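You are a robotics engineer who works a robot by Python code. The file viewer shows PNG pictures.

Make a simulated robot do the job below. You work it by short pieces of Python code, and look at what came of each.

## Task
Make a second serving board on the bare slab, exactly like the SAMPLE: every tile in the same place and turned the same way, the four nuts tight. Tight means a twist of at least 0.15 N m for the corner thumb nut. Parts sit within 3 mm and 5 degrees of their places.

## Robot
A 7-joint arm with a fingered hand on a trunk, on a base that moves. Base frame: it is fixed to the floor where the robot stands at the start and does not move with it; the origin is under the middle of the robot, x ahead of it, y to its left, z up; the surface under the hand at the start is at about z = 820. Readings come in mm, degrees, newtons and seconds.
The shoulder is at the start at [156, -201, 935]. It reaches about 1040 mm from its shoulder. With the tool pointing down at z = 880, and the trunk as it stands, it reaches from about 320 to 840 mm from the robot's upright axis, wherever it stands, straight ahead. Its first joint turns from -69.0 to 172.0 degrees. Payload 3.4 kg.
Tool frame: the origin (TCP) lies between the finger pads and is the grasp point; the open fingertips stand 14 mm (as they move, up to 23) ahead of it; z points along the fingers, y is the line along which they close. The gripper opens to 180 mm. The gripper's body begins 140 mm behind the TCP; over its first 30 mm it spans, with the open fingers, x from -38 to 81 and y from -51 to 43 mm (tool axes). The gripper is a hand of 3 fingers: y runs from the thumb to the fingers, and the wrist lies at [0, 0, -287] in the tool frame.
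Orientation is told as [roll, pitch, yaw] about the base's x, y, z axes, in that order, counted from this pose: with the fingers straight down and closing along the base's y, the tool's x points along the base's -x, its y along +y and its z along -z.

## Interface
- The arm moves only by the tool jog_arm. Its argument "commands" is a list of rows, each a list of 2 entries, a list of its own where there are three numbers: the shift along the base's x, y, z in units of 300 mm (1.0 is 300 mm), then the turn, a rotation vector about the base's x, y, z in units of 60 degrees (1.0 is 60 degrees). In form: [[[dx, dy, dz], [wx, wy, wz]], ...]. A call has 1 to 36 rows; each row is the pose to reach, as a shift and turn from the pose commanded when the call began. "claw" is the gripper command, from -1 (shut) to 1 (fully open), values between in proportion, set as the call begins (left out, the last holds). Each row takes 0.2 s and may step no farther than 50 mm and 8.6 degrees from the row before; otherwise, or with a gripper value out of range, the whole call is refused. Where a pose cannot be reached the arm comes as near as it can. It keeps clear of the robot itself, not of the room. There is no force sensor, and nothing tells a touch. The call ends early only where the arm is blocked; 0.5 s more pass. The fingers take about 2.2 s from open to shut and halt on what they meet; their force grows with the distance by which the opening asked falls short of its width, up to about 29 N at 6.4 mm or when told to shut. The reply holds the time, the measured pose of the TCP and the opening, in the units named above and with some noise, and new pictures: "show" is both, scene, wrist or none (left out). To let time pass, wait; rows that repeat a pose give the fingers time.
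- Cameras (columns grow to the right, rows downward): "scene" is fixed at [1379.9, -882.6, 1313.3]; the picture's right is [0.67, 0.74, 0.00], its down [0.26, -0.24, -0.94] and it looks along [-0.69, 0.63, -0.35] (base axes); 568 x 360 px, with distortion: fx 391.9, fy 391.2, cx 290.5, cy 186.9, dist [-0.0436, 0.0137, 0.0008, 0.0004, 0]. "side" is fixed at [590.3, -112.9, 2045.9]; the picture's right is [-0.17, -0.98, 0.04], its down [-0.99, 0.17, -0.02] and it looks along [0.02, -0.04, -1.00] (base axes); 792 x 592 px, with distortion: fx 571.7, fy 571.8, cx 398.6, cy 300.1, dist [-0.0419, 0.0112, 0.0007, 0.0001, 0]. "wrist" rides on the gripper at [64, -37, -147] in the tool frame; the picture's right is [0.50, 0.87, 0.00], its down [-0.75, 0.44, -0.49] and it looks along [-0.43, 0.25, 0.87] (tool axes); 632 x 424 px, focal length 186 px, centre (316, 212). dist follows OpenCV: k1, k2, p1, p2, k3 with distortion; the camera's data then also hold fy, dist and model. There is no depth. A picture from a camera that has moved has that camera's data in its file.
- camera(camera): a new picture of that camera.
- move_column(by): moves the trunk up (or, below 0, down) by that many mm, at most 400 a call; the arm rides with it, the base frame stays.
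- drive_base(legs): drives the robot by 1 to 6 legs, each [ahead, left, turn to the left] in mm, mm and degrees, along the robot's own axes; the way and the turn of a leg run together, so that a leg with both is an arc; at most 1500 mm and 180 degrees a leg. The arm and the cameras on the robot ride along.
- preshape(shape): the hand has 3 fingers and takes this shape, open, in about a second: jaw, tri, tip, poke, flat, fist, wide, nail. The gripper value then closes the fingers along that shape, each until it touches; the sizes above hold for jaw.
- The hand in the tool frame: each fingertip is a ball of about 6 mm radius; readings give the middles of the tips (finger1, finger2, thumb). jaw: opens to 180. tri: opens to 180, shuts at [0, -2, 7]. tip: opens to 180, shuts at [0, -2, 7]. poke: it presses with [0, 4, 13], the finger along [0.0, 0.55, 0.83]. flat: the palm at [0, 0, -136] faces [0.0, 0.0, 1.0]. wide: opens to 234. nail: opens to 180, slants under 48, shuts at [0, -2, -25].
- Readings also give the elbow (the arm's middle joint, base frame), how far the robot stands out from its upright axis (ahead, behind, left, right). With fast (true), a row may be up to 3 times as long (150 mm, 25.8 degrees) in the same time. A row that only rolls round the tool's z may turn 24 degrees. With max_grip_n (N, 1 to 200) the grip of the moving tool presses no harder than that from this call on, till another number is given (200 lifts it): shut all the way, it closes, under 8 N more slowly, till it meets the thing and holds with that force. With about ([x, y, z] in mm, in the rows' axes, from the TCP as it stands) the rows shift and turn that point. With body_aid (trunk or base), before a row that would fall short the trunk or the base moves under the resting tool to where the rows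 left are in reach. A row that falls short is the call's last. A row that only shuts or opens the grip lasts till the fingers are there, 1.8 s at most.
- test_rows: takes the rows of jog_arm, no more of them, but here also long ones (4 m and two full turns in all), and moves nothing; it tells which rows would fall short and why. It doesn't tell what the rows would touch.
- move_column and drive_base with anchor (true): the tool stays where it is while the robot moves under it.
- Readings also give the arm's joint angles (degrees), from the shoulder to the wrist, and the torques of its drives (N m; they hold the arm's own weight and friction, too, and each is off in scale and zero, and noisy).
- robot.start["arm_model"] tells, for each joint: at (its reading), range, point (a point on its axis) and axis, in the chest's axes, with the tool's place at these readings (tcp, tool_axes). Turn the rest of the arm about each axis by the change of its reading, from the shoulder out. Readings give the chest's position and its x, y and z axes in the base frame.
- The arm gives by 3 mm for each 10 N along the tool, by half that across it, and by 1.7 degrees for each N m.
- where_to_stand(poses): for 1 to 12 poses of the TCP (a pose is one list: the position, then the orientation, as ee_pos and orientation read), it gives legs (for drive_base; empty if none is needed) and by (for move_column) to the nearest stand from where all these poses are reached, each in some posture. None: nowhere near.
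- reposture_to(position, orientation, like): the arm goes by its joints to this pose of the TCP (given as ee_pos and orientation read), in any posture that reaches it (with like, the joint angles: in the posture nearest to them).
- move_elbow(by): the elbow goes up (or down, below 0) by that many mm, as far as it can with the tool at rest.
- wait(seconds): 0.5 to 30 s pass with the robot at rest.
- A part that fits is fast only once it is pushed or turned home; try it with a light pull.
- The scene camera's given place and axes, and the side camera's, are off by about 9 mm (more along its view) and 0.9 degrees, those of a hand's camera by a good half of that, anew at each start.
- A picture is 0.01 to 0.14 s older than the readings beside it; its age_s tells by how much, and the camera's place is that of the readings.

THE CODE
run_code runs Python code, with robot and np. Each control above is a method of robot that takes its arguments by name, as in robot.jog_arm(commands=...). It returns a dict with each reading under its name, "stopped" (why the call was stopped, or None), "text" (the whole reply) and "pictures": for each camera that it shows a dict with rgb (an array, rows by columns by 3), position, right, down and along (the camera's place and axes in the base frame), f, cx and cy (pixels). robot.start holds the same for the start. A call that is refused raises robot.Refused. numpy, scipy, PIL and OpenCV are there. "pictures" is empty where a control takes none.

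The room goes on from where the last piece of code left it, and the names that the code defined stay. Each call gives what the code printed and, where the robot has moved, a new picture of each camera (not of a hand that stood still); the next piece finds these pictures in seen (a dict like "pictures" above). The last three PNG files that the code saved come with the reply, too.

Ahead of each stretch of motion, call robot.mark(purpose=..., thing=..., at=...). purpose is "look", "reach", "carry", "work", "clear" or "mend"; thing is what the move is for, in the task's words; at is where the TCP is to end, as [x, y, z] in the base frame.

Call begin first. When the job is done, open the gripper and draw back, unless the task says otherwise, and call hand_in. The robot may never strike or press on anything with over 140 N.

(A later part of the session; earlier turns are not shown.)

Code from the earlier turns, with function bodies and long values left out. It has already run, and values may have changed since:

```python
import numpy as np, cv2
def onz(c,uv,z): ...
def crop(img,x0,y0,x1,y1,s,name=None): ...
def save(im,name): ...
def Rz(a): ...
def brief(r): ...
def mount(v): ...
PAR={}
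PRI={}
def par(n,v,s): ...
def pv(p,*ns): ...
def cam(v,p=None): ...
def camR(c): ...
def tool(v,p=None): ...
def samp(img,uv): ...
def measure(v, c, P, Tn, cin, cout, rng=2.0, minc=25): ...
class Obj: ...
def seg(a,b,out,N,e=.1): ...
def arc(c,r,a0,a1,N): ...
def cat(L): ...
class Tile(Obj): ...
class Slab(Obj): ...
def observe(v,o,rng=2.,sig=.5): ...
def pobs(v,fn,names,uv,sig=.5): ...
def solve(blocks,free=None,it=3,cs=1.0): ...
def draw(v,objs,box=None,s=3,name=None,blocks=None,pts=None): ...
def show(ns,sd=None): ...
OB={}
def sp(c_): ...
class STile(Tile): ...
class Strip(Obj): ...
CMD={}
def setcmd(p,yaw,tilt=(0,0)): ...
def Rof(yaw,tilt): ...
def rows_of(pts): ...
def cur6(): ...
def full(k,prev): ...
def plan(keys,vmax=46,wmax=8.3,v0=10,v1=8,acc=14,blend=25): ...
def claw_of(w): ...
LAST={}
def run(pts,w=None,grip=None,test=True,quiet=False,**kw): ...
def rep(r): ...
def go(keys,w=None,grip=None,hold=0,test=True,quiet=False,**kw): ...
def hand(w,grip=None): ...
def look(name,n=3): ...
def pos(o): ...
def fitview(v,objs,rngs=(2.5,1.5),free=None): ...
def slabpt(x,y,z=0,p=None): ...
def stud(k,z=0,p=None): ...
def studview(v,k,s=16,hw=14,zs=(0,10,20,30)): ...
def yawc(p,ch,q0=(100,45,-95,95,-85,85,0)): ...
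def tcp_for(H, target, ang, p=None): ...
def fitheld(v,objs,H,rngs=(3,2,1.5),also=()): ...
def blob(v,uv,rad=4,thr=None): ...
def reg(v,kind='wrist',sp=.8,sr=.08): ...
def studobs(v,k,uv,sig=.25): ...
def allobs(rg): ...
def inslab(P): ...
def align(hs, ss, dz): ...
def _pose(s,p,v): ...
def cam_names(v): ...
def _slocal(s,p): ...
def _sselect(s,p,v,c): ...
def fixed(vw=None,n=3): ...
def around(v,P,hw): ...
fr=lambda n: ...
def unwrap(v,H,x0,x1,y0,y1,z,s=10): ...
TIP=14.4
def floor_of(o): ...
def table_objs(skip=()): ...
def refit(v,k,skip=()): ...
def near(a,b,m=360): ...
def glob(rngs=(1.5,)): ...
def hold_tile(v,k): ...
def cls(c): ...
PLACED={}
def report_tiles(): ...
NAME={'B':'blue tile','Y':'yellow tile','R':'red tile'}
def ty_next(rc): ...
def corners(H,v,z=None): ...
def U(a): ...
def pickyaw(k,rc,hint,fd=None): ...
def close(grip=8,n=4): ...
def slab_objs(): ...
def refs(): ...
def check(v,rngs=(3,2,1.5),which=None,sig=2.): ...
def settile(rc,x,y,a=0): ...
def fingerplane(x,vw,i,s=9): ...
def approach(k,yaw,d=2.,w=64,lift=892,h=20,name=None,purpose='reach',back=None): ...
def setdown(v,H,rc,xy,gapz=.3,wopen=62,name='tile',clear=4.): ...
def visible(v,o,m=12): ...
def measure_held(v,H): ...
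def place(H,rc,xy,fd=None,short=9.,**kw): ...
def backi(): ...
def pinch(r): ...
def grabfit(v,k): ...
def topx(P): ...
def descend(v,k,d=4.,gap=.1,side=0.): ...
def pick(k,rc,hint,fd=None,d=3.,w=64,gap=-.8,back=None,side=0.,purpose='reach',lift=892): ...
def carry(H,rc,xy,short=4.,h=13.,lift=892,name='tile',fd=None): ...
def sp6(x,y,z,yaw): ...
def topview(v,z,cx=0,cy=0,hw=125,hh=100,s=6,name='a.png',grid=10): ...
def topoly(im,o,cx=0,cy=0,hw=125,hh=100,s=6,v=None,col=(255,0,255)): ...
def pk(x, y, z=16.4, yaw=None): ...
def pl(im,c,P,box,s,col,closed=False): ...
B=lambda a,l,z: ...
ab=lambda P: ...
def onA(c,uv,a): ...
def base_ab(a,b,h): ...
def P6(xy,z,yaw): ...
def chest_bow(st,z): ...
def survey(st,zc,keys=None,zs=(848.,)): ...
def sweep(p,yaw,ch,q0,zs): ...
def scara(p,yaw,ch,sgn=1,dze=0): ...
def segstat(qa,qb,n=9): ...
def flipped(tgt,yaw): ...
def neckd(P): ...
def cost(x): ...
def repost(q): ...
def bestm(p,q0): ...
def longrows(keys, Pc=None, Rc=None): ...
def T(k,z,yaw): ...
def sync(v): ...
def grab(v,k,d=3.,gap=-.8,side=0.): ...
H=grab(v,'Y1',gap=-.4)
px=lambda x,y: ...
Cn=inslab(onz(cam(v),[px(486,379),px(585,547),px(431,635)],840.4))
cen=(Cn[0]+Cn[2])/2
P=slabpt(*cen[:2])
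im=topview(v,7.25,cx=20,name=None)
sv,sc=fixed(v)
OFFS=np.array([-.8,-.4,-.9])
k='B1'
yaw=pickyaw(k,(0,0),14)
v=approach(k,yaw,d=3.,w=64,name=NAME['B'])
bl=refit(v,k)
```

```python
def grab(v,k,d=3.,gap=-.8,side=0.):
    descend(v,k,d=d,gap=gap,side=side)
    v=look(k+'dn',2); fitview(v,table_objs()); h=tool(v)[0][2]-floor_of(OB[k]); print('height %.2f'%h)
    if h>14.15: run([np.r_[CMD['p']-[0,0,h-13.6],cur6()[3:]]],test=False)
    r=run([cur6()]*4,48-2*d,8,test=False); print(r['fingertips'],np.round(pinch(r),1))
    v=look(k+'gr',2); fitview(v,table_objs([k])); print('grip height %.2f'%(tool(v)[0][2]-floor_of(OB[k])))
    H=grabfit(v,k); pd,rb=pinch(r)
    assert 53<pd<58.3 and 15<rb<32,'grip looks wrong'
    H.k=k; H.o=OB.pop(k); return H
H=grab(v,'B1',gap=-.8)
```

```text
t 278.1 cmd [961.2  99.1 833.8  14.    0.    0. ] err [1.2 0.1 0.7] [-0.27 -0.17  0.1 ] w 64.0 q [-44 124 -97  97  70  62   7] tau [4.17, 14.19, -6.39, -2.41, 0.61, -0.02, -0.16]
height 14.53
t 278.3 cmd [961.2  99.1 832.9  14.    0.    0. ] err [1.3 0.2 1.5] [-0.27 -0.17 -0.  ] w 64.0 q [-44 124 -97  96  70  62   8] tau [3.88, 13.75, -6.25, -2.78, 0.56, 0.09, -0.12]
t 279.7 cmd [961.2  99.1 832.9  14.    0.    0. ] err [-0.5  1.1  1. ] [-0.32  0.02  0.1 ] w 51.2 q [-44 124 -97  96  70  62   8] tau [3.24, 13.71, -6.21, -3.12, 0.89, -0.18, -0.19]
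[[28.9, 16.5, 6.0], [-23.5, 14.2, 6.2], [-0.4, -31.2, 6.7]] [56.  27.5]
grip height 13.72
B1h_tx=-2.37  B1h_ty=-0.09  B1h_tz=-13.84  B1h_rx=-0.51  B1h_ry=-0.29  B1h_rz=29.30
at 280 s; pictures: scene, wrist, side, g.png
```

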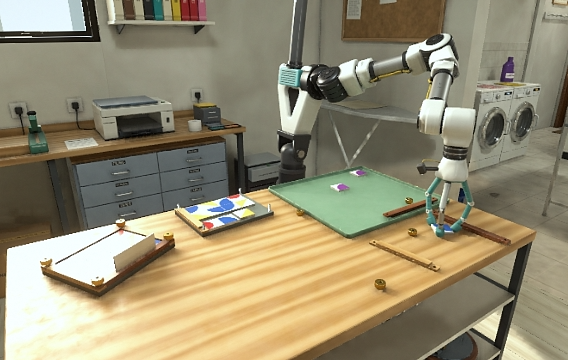

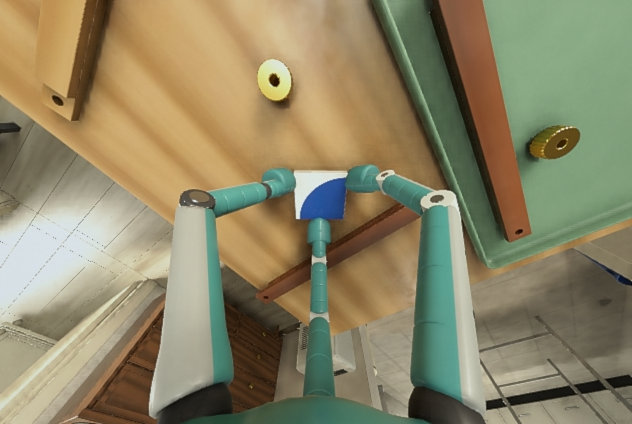

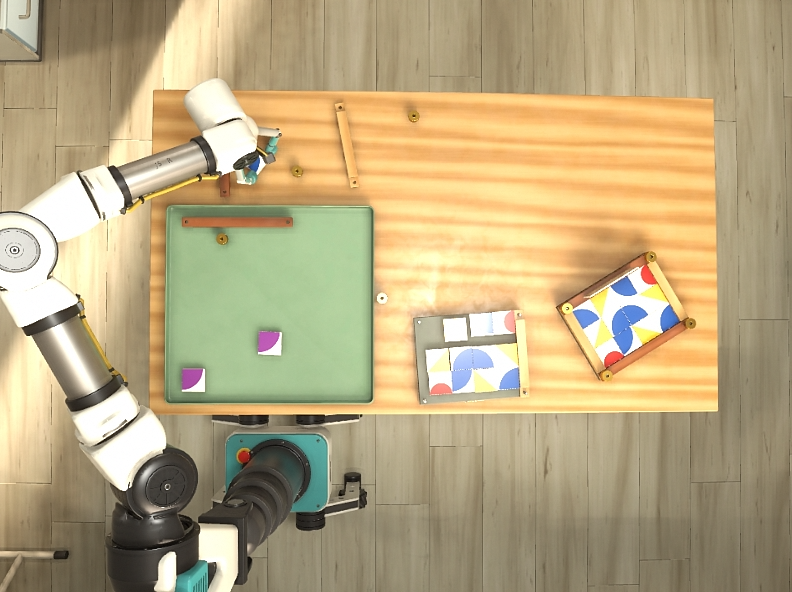

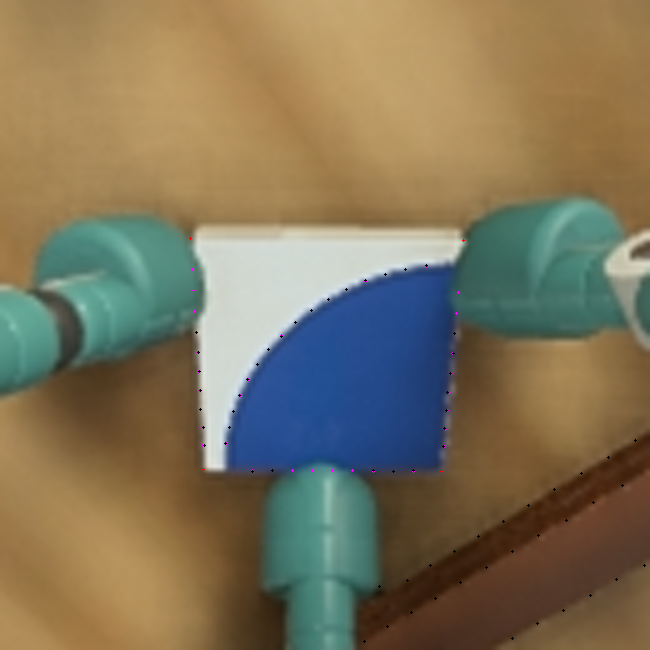

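```python
sa=PAR['slab_a']; PK=slabpt(142,60); PK[2]=820
tp,yaw=tcp_for(H,PK,sa+90); yaw=near(yaw,54.5); print(tp,yaw)
robot.mark(purpose='mend',thing='blue tile',at=[float(x) for x in tp])
c=tp-OFFS; c[2]=820+TIP+.5-OFFS[2]; p=CMD['p'].copy(); s=cur6()[3:]
r=run([np.r_[p+[0,0,dz],s] for dz in (2,7,15)],test=False,quiet=True); print('after lift',np.round(pinch(r),1)); assert pinch(r)[0]>53
r=run(plan([[p[0],p[1],875],[c[0],c[1],875,yaw],[c[0],c[1],c[2]+1.5,yaw]],v0=10,acc=9,v1=3,blend=30,vmax=42)); print(np.round(pinch(r),1))
v=look('B1park'); bl=measure_held(v,H); print('height',tool(v)[0][2]-820)
draw(v,[H]+slab_objs(),(200,60,440,270),4,'h.png',bl,pts=corners(H,v));
```

```text
[ 611.10513323 -236.54533229  833.83697314] 55.16511488909677
after lift [55.3 26.2]
t 285.4 cmd [ 611.9 -236.1  837.3   55.2    0.     0. ] err [0.5 1.1 0.2] [ 0.11 -0.2   0.23] w 51.1 q [ -47   76 -129  105   98   95  -91] tau [-19.85, 11.41, -8.81, 3.59, 0.79, -0.05, -0.28]
[56.2 25.2]
B1h_tx=-3.08  B1h_ty=-1.48  B1h_tz=-13.59  B1h_rx=0.03  B1h_ry=-0.60  B1h_rz=29.49
tool-cmd [ 1.06  1.31 -0.63] read [1.75 0.62 0.31]
in slab [144.57  60.63 -10.09] ang 90.29
height 16.66743547598969
at 285 s; pictures: scene, wrist, side, h.png
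```

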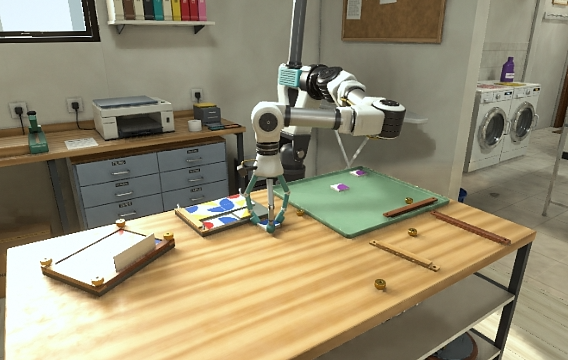

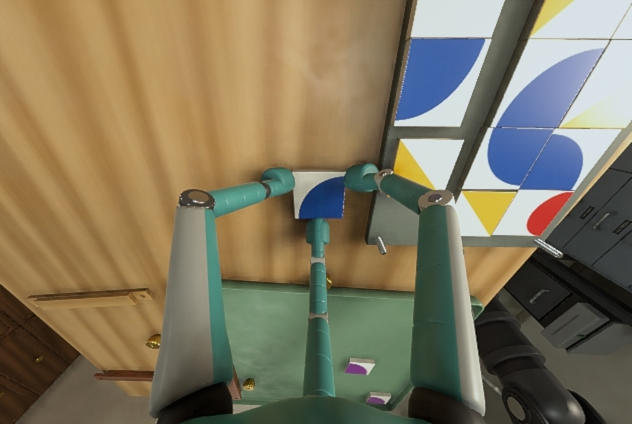

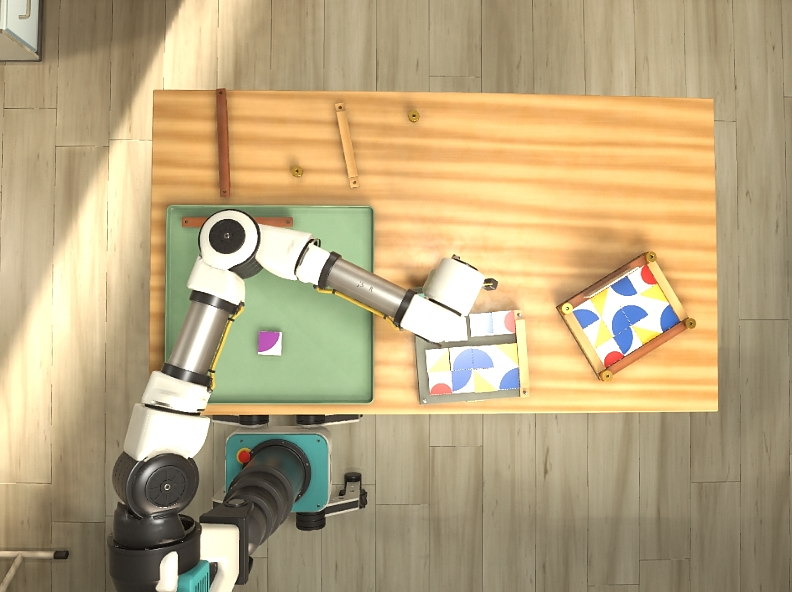

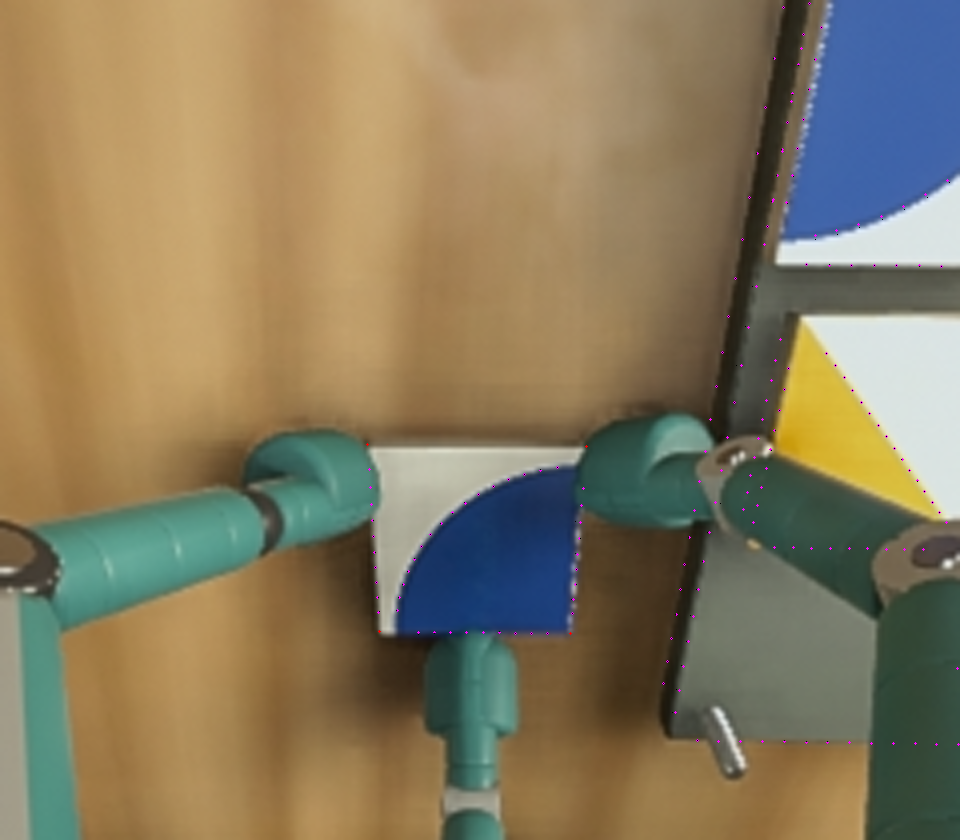

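```python
o,R=H.pose(PAR,v); B1o=H.o; PAR['B1_x'],PAR['B1_y'],PAR['B1_a']=o[0],o[1],np.degrees(np.arctan2(R[1,0],R[0,0])); OB['B1']=B1o
run([np.r_[CMD['p']-[0,0,2.4],cur6()[3:]]],test=False,quiet=True); hand(62)
OFFS=np.array([.6,.9,-.6]); y2=sa+40; fo=Rz(40)@[-33,18.5,0]
def fp(x,y,z): return sp6(x-fo[0],y-fo[1],z,y2)
robot.mark(purpose='mend',thing='yellow tile',at=[float(a) for a in fp(61.2,57,16.2)[:3]])
p=CMD['p'].copy()
pts=plan([[p[0],p[1],866],fp(61.2,70.5,33),fp(61.2,70.5,16.2)],v0=7,acc=10,v1=4,blend=14,vmax=28)+[fp(61.2,y,16.2) for y in(66.5,62,58.6,57,57)]
run(pts)
v=look('p01'); settile((0,1),61.2,25)
bl=check(v,(4,3,2,1.5),which=[(0,1)])
im=topview(v,7.25,cx=50,name=None)
for o in PLACED.values(): topoly(im,o,cx=50,v=v)
save(im,'p.png')
```

```text
t 287.3 cmd [ 611.9 -236.1  834.9   55.2    0.     0. ] err [ 0.4 -0.1  0.5] [ 0.11 -0.2   0.23] w 61.8 q [ -47   76 -129  105   98   95  -91] tau [-20.09, 11.1, -8.83, 2.67, 0.77, 0.06, -0.24]
[[33.9, 18.9, 6.8], [-32.1, 18.3, 6.6], [-0.1, -36.9, 7.0]]
t 290.1 cmd [ 566.2 -231.2  850.    34.5    0.     0. ] err [ 0.4 -0.4  0.2] [ 0.11 -0.16  0.13] w 62.3 q [ -50   73 -128  110   98   98  -77] tau [-20.51, 8.98, -8.53, 2.97, 0.88, -0.06, -0.25]
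tool-cmd [-0.32  0.69 -1.2 ] height 15.60
(2, 3) [-48.53 -73.14] -0.49 | (2, 2) [-49.97 -24.74] -0.10 | (2, 1) [-48.45  22.91] 0.05 | (2, 0) [-48.28  71.25] -0.32 | (1, 3) [ -0.99 -73.05] -0.02 | (1, 2) [ -1.31 -24.99] -0.21 | (1, 1) [-0.04 23.34] -0.33 | (1, 0) [-0.76 73.41] -0.21 | (0, 3) [ 68.76 -72.64] 0.41 | (0, 2) [ 67.82 -24.89] 0.07 | (0, 1) [61.39 26.81] -0.18 |
at 290 s; pictures: scene, wrist, side, p.png
```

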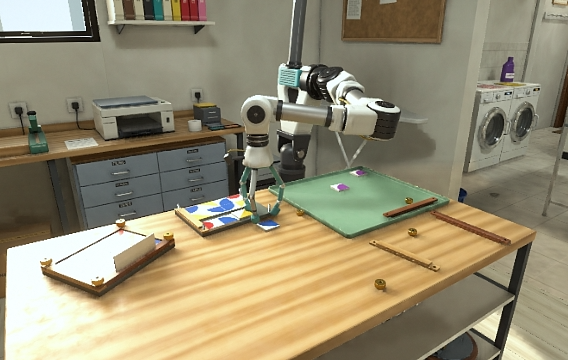

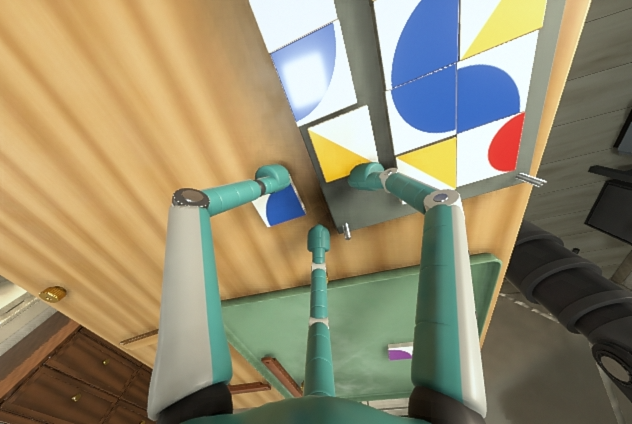

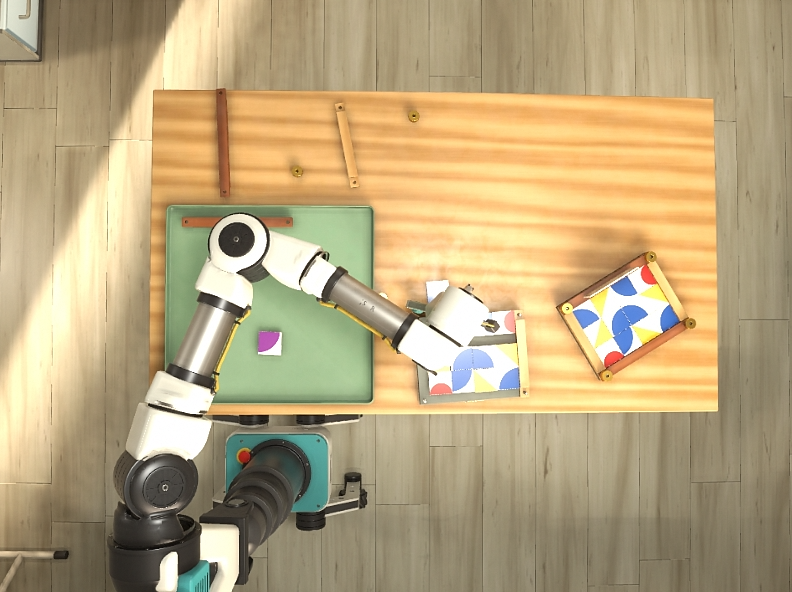

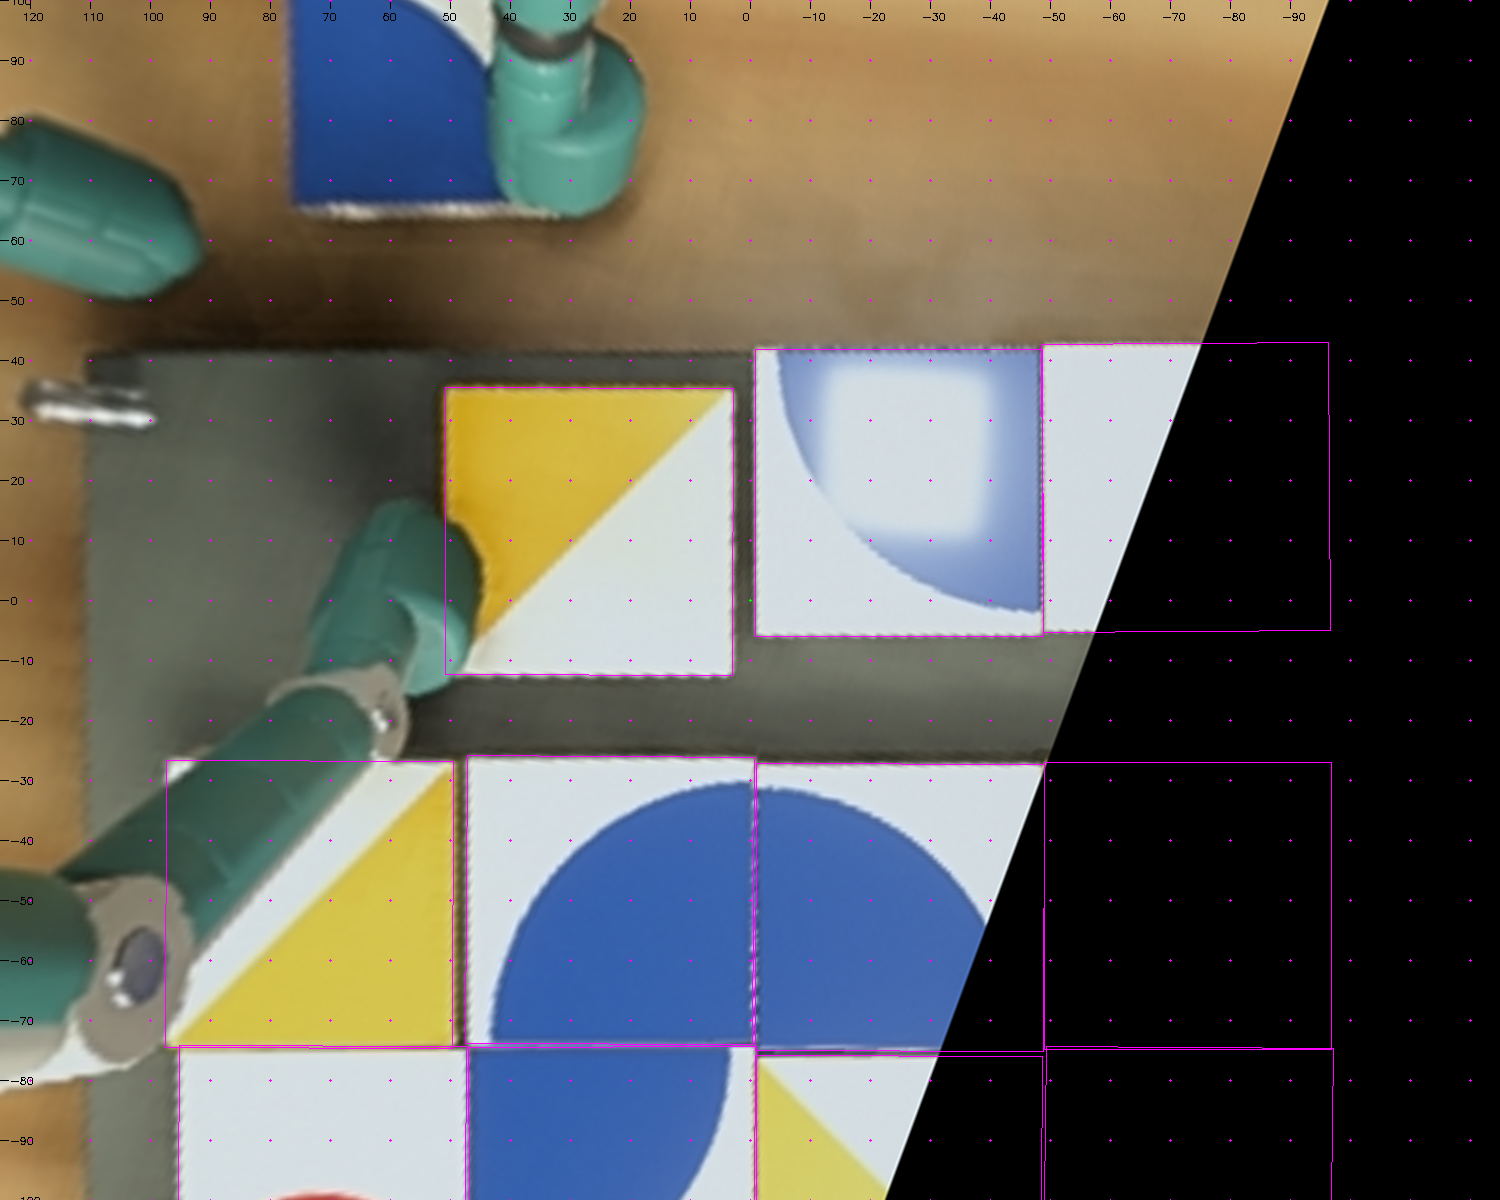

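```python
run([fp(61.2,y,16.2) for y in(54.5,53.3,53.3)]); settile((0,1),61.4,23.1)
FD=210.; k='B1'; yaw=pickyaw(k,(0,0),55); print(yaw)
v=approach(k,yaw,d=3.,w=64,name=NAME['B'],lift=866,h=20,purpose='mend',back=Rz(sa)@[0,2,0])
for s_,sg in(('x',2.),('y',2.),('a',2.)): PRI['B1_'+s_]=(PAR['B1_'+s_],sg)
bl,sd=fitview(v,refs(),(3,2,1.5),free=lambda n:n.startswith(('B1_','T01_'))); report_tiles(); print(inslab(pos(OB['B1'])),tool(v)[0]-CMD['p'])
draw(v,refs(),(200,60,500,290),4,'a.png',bl);
```

```text
t 290.8 cmd [ 565.8 -234.9  850.    34.5    0.     0. ] err [-0.3  1.1 -0.6] [ 0.11 -0.16  0.13] w 62.3 q [ -50   73 -128  109   98   98  -77] tau [-21.9, 9.15, -8.39, 2.72, 0.9, 0.13, -0.28]
54.760077354693195
t 292.8 cmd [ 612.7 -235.2  854.4   54.8    0.     0. ] err [ 0.2  1.6 -0.6] [ 0.13 -0.34  0.14] w 65.2 q [ -50   76 -128  106   97   97  -91] tau [-19.64, 9.92, -8.64, 3.34, 0.95, -0.07, -0.23]
(2, 3) [-48.53 -73.14] -0.49 | (2, 2) [-49.97 -24.74] -0.10 | (2, 1) [-48.45  22.91] 0.05 | (2, 0) [-48.28  71.25] -0.32 | (1, 3) [ -0.99 -73.05] -0.02 | (1, 2) [ -1.31 -24.99] -0.21 | (1, 1) [-0.04 23.34] -0.33 | (1, 0) [-0.76 73.41] -0.21 | (0, 3) [ 68.76 -72.64] 0.41 | (0, 2) [ 67.82 -24.89] 0.07 | (0, 1) [61.24 22.98] 0.33 | 
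[143.05008667  59.22025059 -13.17826344] [-0.20476195  0.87950435 -1.25510621]
at 293 s; pictures: scene, wrist, side, a.png
```

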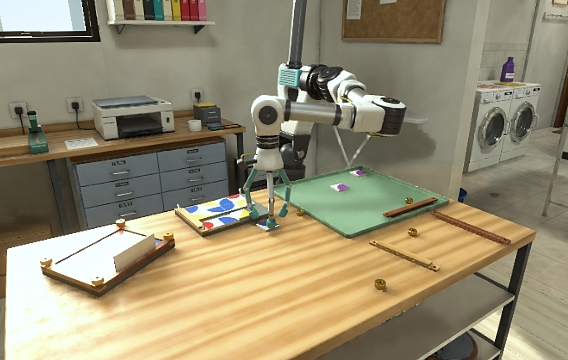

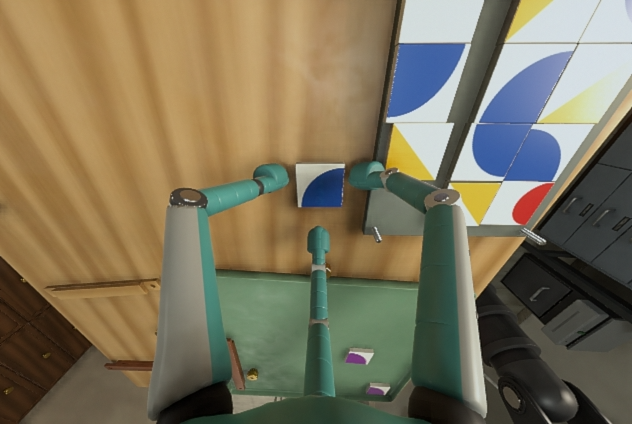

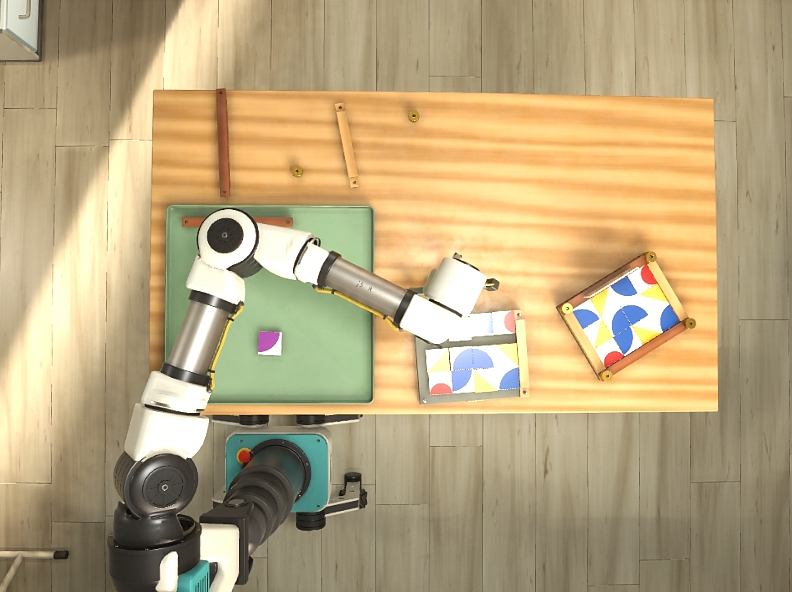

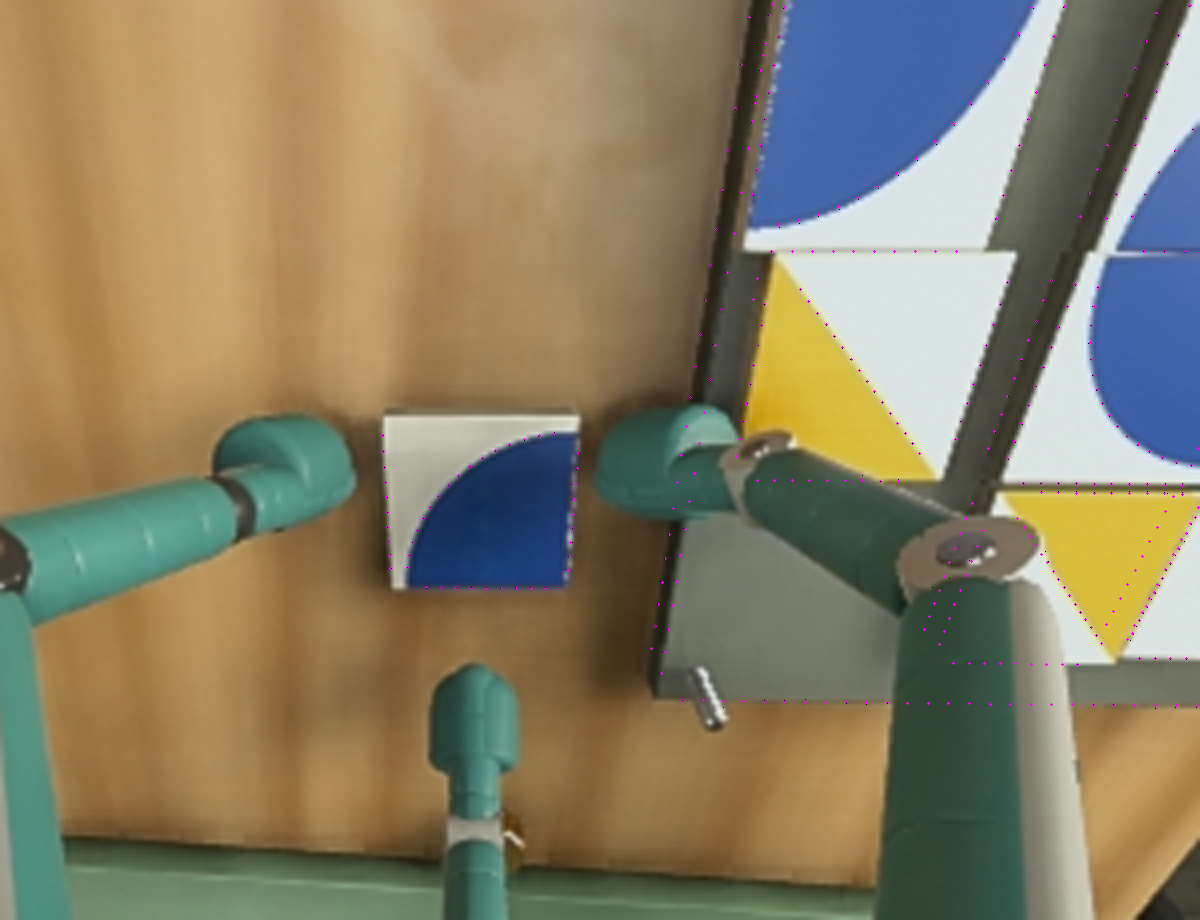

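```python
H=grab(v,'B1',gap=-.8)
OFFS=np.array([.2,.8,-.9])
v=carry(H,(0,0),(66.3,71.),name=NAME['B'],short=4.8,lift=886,h=15); print(np.round(pinch(LAST['r']),1)); bl=measure_held(v,H)
draw(v,[H]+slab_objs(),(230,110,430,290),6,'h.png',bl,pts=np.vstack([corners(H,v),stud('RL',0),stud('RL',22.9)]));
```

```text
t 294.2 cmd [ 611.1 -236.7  833.9   54.4    0.     0. ] err [-0.9 -0.   0.6] [ 0.1  -0.2   0.04] w 65.2 q [ -48   76 -128  105   98   95  -90] tau [-19.15, 10.09, -8.28, 2.59, 0.82, -0.04, -0.14]
height 14.34
t 294.9 cmd [ 611.1 -236.7  833.2   54.4    0.     0. ] err [-1.4  0.2  1.4] [ 0.02 -0.14  0.04] w 64.6 q [ -48   76 -128  105   98   95  -90] tau [-17.62, 9.97, -7.94, 3.55, 0.34, 0.03, -0.18]
t 296.5 cmd [ 611.1 -236.7  833.2   54.4    0.     0. ] err [-1.3  0.5  1.1] [-0.06 -0.08  0.04] w 51.2 q [ -48   76 -128  105   98   95  -90] tau [-17.39, 11.15, -7.54, 2.43, 0.76, 0.33, -0.16]
[[28.5, 17.4, 6.7], [-23.6, 13.6, 5.9], [-0.6, -32.2, 7.1]] [57.5 27.2]
grip height 14.31
B1h_tx=-0.96  B1h_ty=-0.49  B1h_tz=-14.26  B1h_rx=0.65  B1h_ry=0.24  B1h_rz=29.36
after lift [55.8 26.3]
t 299.4 cmd [ 536.  -215.3  863.3   55.1    0.     0. ] err [ 0.6  0.7 -0.2] [ 0.19 -0.25 -0.21] w 51.2 q [ -52   73 -127  115   96  100 -103] tau [-20.45, 8.92, -8.44, 3.19, 0.86, -0.05, -0.2]
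[[27.6, 16.0, 7.1], [-22.9, 13.0, 5.2], [-0.6, -32.2, 7.1]]
[55.8 26.3]
B1h_tx=-1.96  B1h_ty=-1.05  B1h_tz=-13.73  B1h_rx=0.70  B1h_ry=-0.92  B1h_rz=29.31
tool-cmd [-0.15  1.21 -0.75] read [1.19 0.42 0.2 ]
in slab [65.94 75.08 15.67] ang 89.70
at 299 s; pictures: scene, wrist, side, g.png, h.png
```

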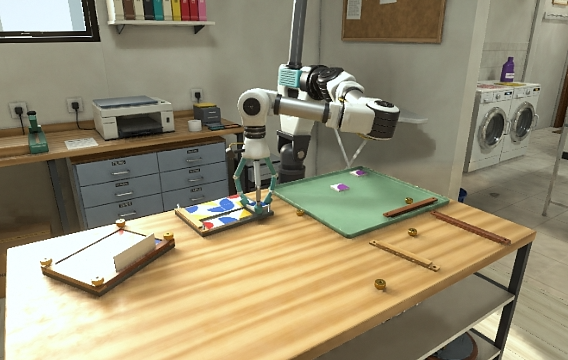

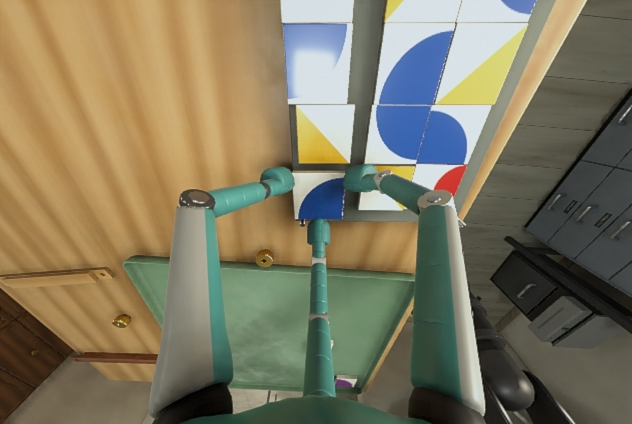

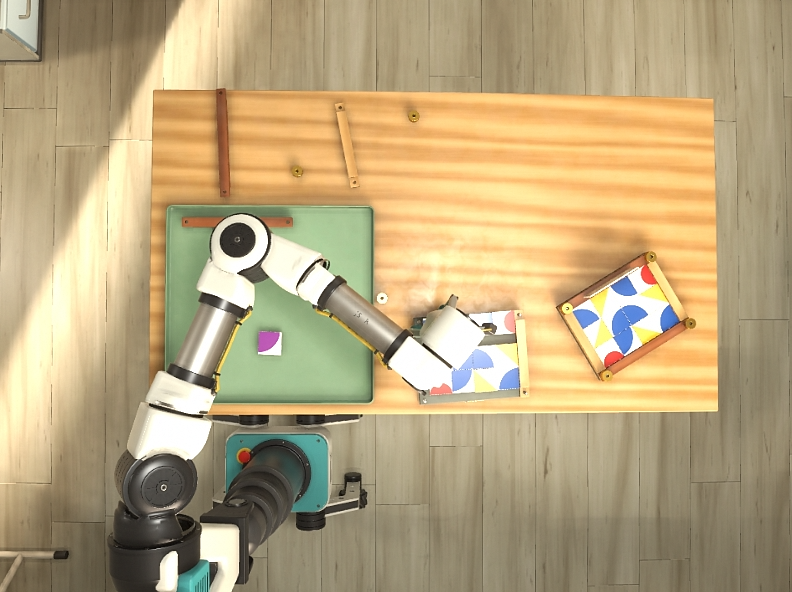

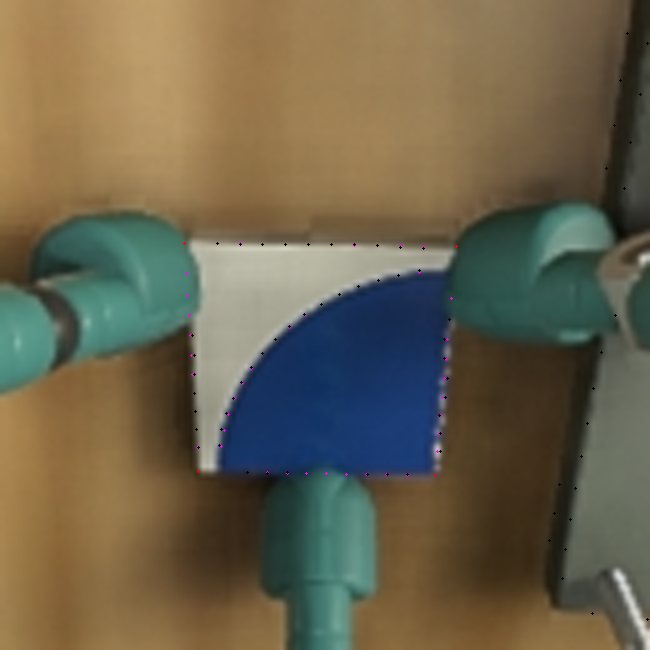

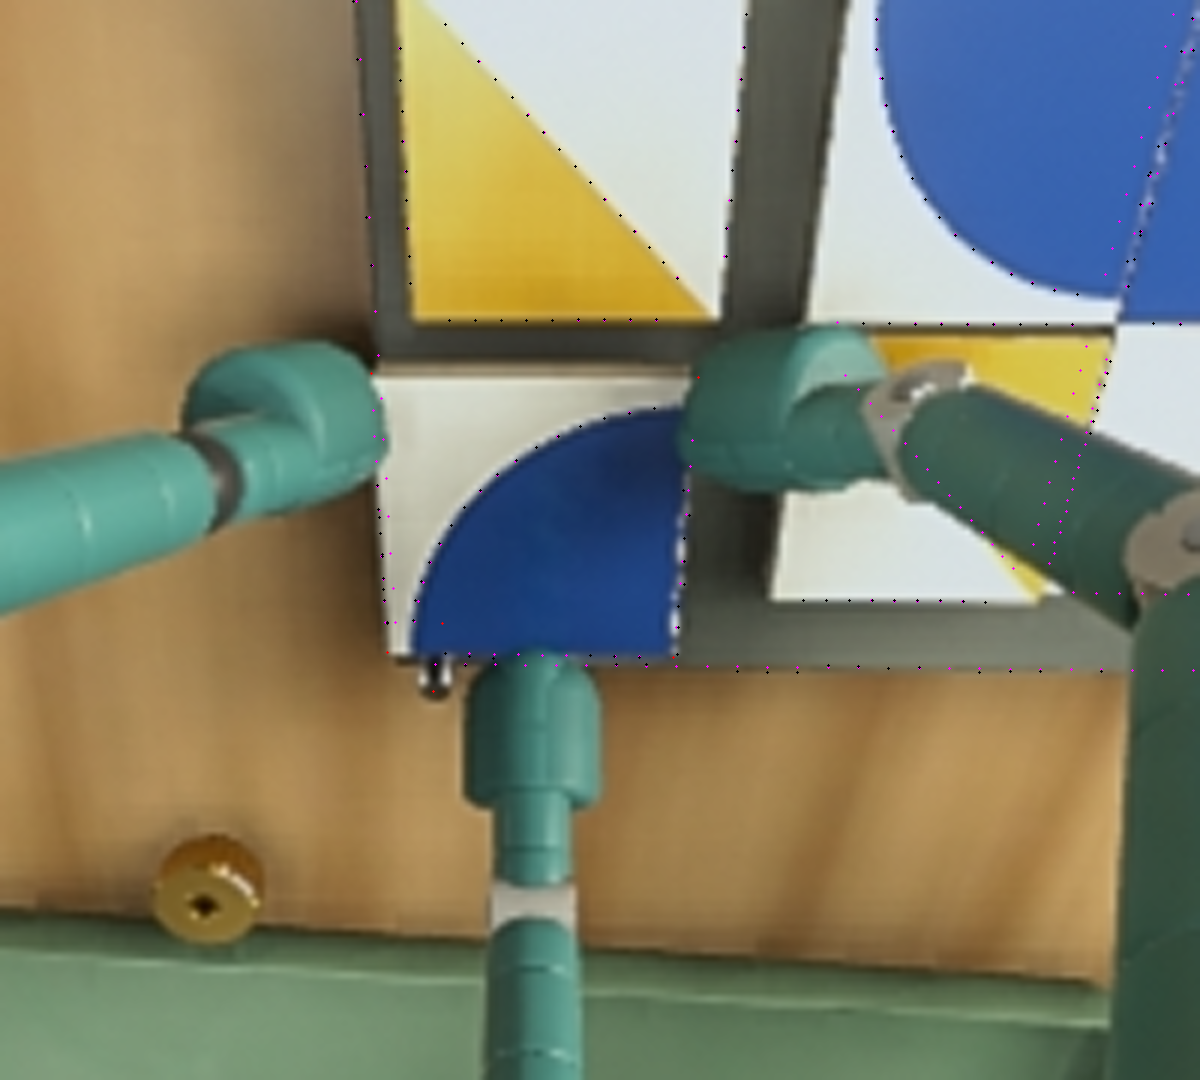

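```python
v=setdown(v,H,(0,0),(66.6,70.9),name=NAME['B'],wopen=60,clear=3.5)
bl=check(v,which=[(0,0),(0,1),(1,0),(1,1)])
im=topview(v,7.25,cx=20,name=None)
for o in PLACED.values(): topoly(im,o,cx=20,v=v)
save(im,'p.png')
```

```text
shift [ 0.36 -3.9   0.  ] dz -14.60 turn 0.30
t 300.7 cmd [ 535.9 -219.2  848.7   55.4    0.     0. ] err [-1.  -0.  -0.1] [ 0.16 -0.11 -0.  ] w 50.8 q [ -50   72 -127  114   97   99 -103] tau [-22.15, 8.64, -8.96, 2.7, 0.91, 0.1, -0.2]
t 301.7 cmd [ 535.9 -219.2  848.7   55.4    0.     0. ] err [-0.8 -0.2  0.2] [ 0.11 -0.2  -0.  ] w 58.2 q [ -50   72 -127  114   97   99 -103] tau [-21.56, 8.44, -8.58, 2.74, 0.78, 0.04, -0.2]
[[30.6, 18.0, 7.0], [-28.2, 15.8, 6.8], [0.4, -35.9, 6.4]]
tool-cmd [-0.2   1.77 -0.75] height 14.81
(2, 3) [-48.53 -73.14] -0.49 | (2, 2) [-50.2  -24.42] -0.10 | (2, 1) [-48.49  23.27] 0.10 | (2, 0) [-48.36  71.37] -0.38 | (1, 3) [ -0.99 -73.05] -0.02 | (1, 2) [ -1.58 -24.98] -0.42 | (1, 1) [ 0.43 23.27] -0.93 | (1, 0) [-0.68 73.44] -0.58 | (0, 3) [ 68.76 -72.64] 0.41 | (0, 2) [ 67.4  -24.67] -0.02 | (0, 1) [61.07 23.6 ] 0.28 | (0, 0) [66.25 71.85] 0.81 |
at 302 s; pictures: scene, wrist, side, p.png
```

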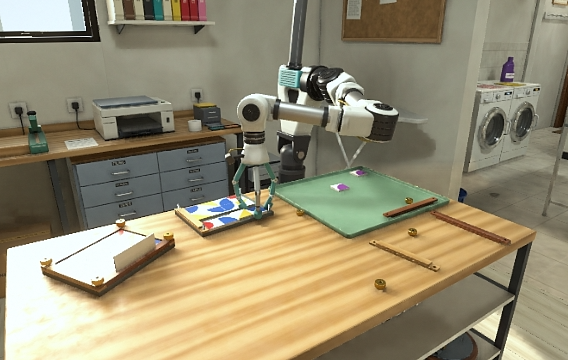

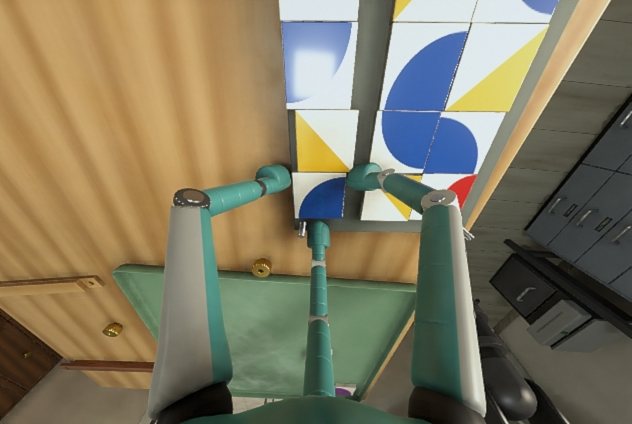

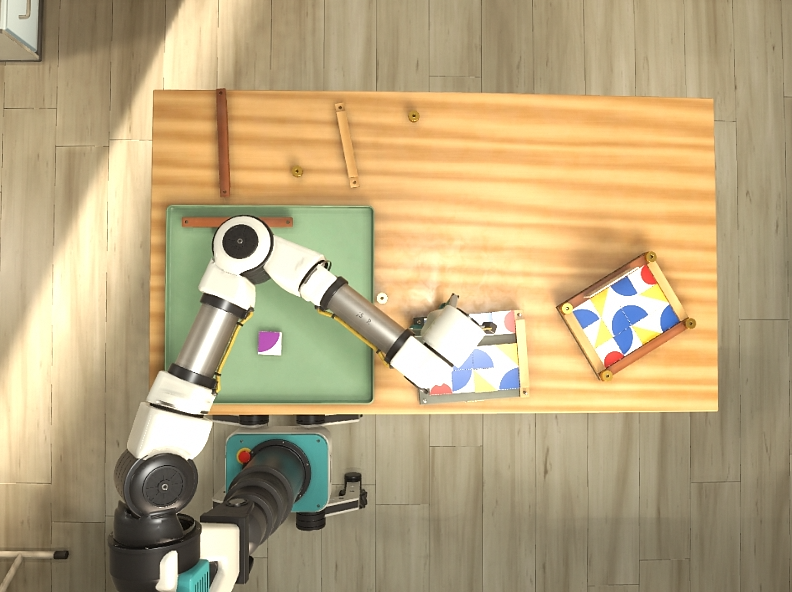

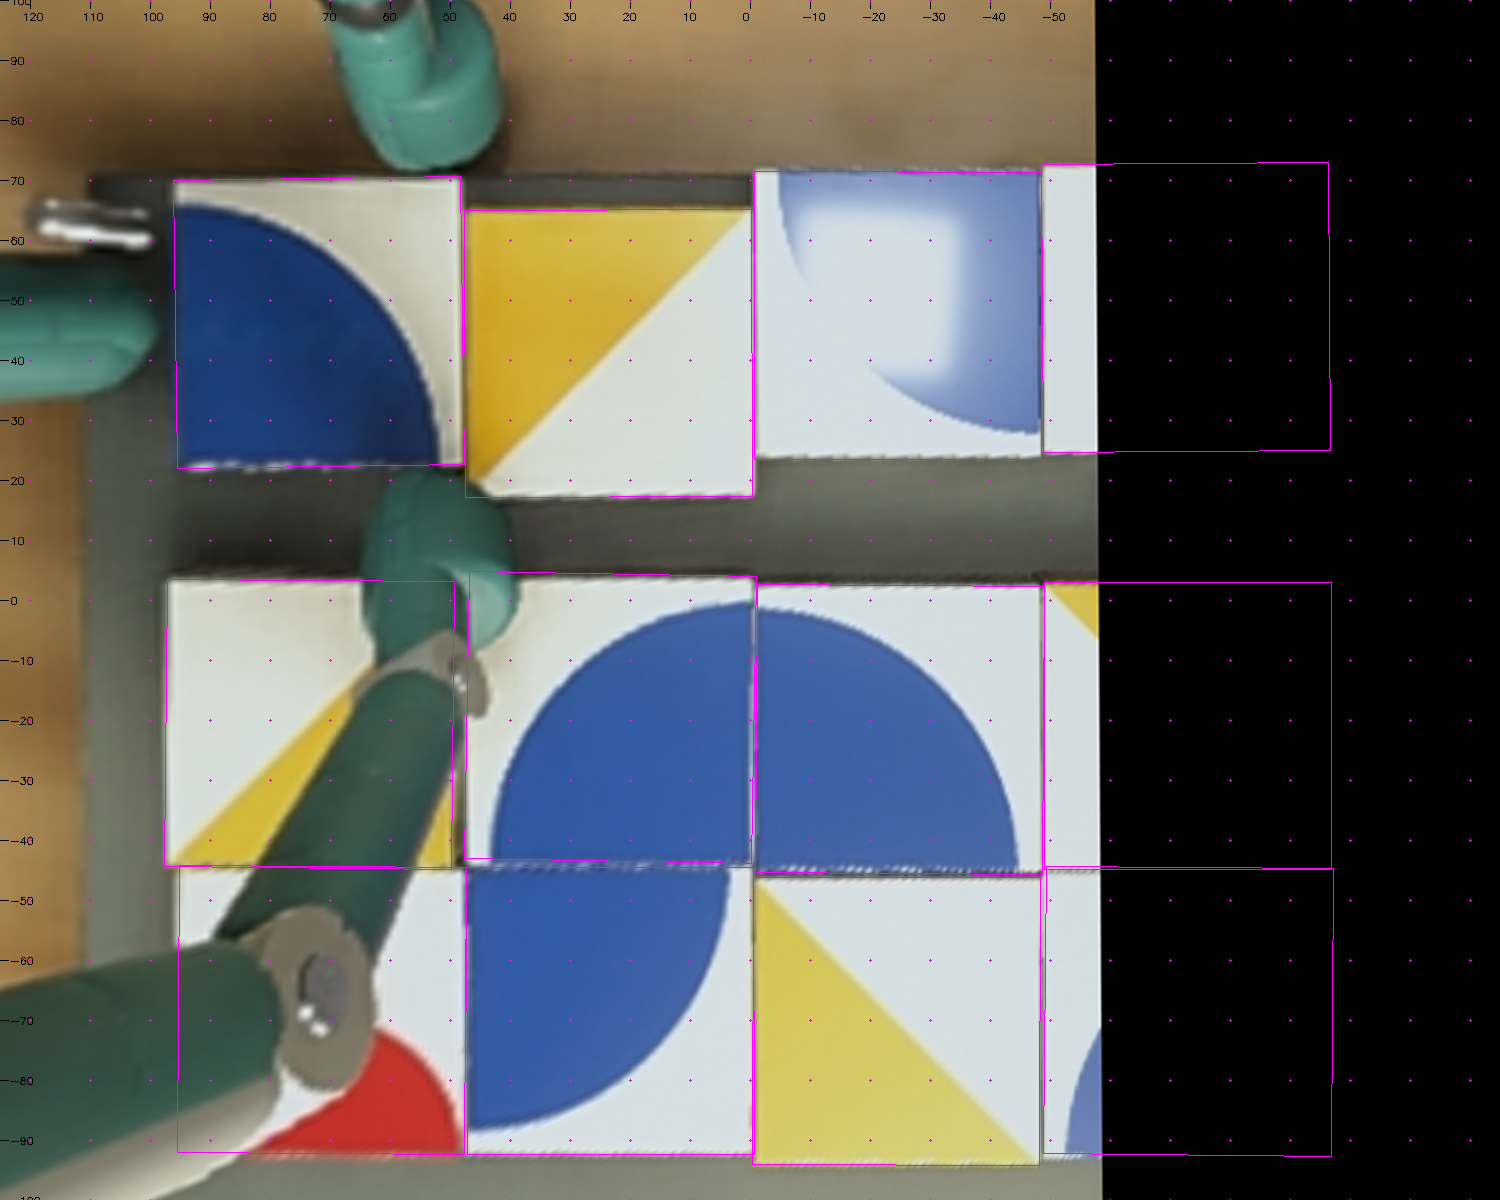

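```python
OFFS=np.array([-.1,1.0,-.9])
p=CMD['p'].copy(); s=cur6()[3:]
run([np.r_[p+[0,0,dz],s] for dz in(4,13)],quiet=True)
def two(fdir,FDv,a,b,z=16.3,yf=13.6):
    # middle of the pushing pair's ball centres at slab (a,b), pushing toward slab angle fdir
    c=np.array([a,b,0])-U(fdir)*yf; return sp6(c[0],c[1],z,near(sa+fdir-FDv,50))
R_=lambda x,y,z=16.3:two(180,90,x,y,z)
robot.mark(purpose='work',thing='rear row of tiles',at=[float(a) for a in R_(79.5,-48.7)[:3]])
pts=plan([[p[0],p[1],p[2]+28],R_(108,-48.7,42),R_(106,-48.7)],v0=10,acc=10,v1=6,blend=18,vmax=36)+[R_(x,-48.7) for x in(101,95,89,84,81.5,81.5)]
run(pts,w=43); print(LAST['r']['fingertips'])
v=look('pr'); settile((0,3),50,-72.7); settile((0,2),50,-24.8)
bl=check(v,(5,3,2,1.5),which=[(0,3),(0,2)]); print(inslab(tool(v)[0]))
im=topview(v,7.25,cx=10,name=None)
for o in PLACED.values(): topoly(im,o,cx=10,v=v)
save(im,'p.png')
```

```text
t 305.7 cmd [ 552.8 -343.2  850.4   84.5    0.     0. ] err [ 0.6  1.  -0.9] [ 0.29 -0.13 -0.07] w 42.1 q [ -60   56 -124   84  105  103 -117] tau [-28.86, 5.79, -7.51, 5.11, 0.54, 0.11, -0.25]
[[24.0, 14.1, 8.0], [-23.8, 13.7, 7.2], [-0.3, -27.5, 8.1]]
tool-cmd [ 0.28  1.11 -0.92] height 16.28
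(2, 3) [-48.53 -73.14] -0.49 | (2, 2) [-50.2  -24.42] -0.10 | (2, 1) [-48.49  23.27] 0.10 | (2, 0) [-48.36  71.37] -0.38 | (1, 3) [ -0.99 -73.05] -0.02 | (1, 2) [ -1.58 -24.98] -0.42 | (1, 1) [ 0.43 23.27] -0.93 | (1, 0) [-0.68 73.44] -0.58 | (0, 3) [ 49.46 -72.37] 0.94 | (0, 2) [ 49.3  -24.43] 0.38 | (0, 1) [61.07 23.6 ] 0.28 | (0, 0) [66.25 71.85] 0.81 | 
[ 95.46527026 -48.55553124  16.27625399]
at 306 s; pictures: scene, wrist, side, p.png
```

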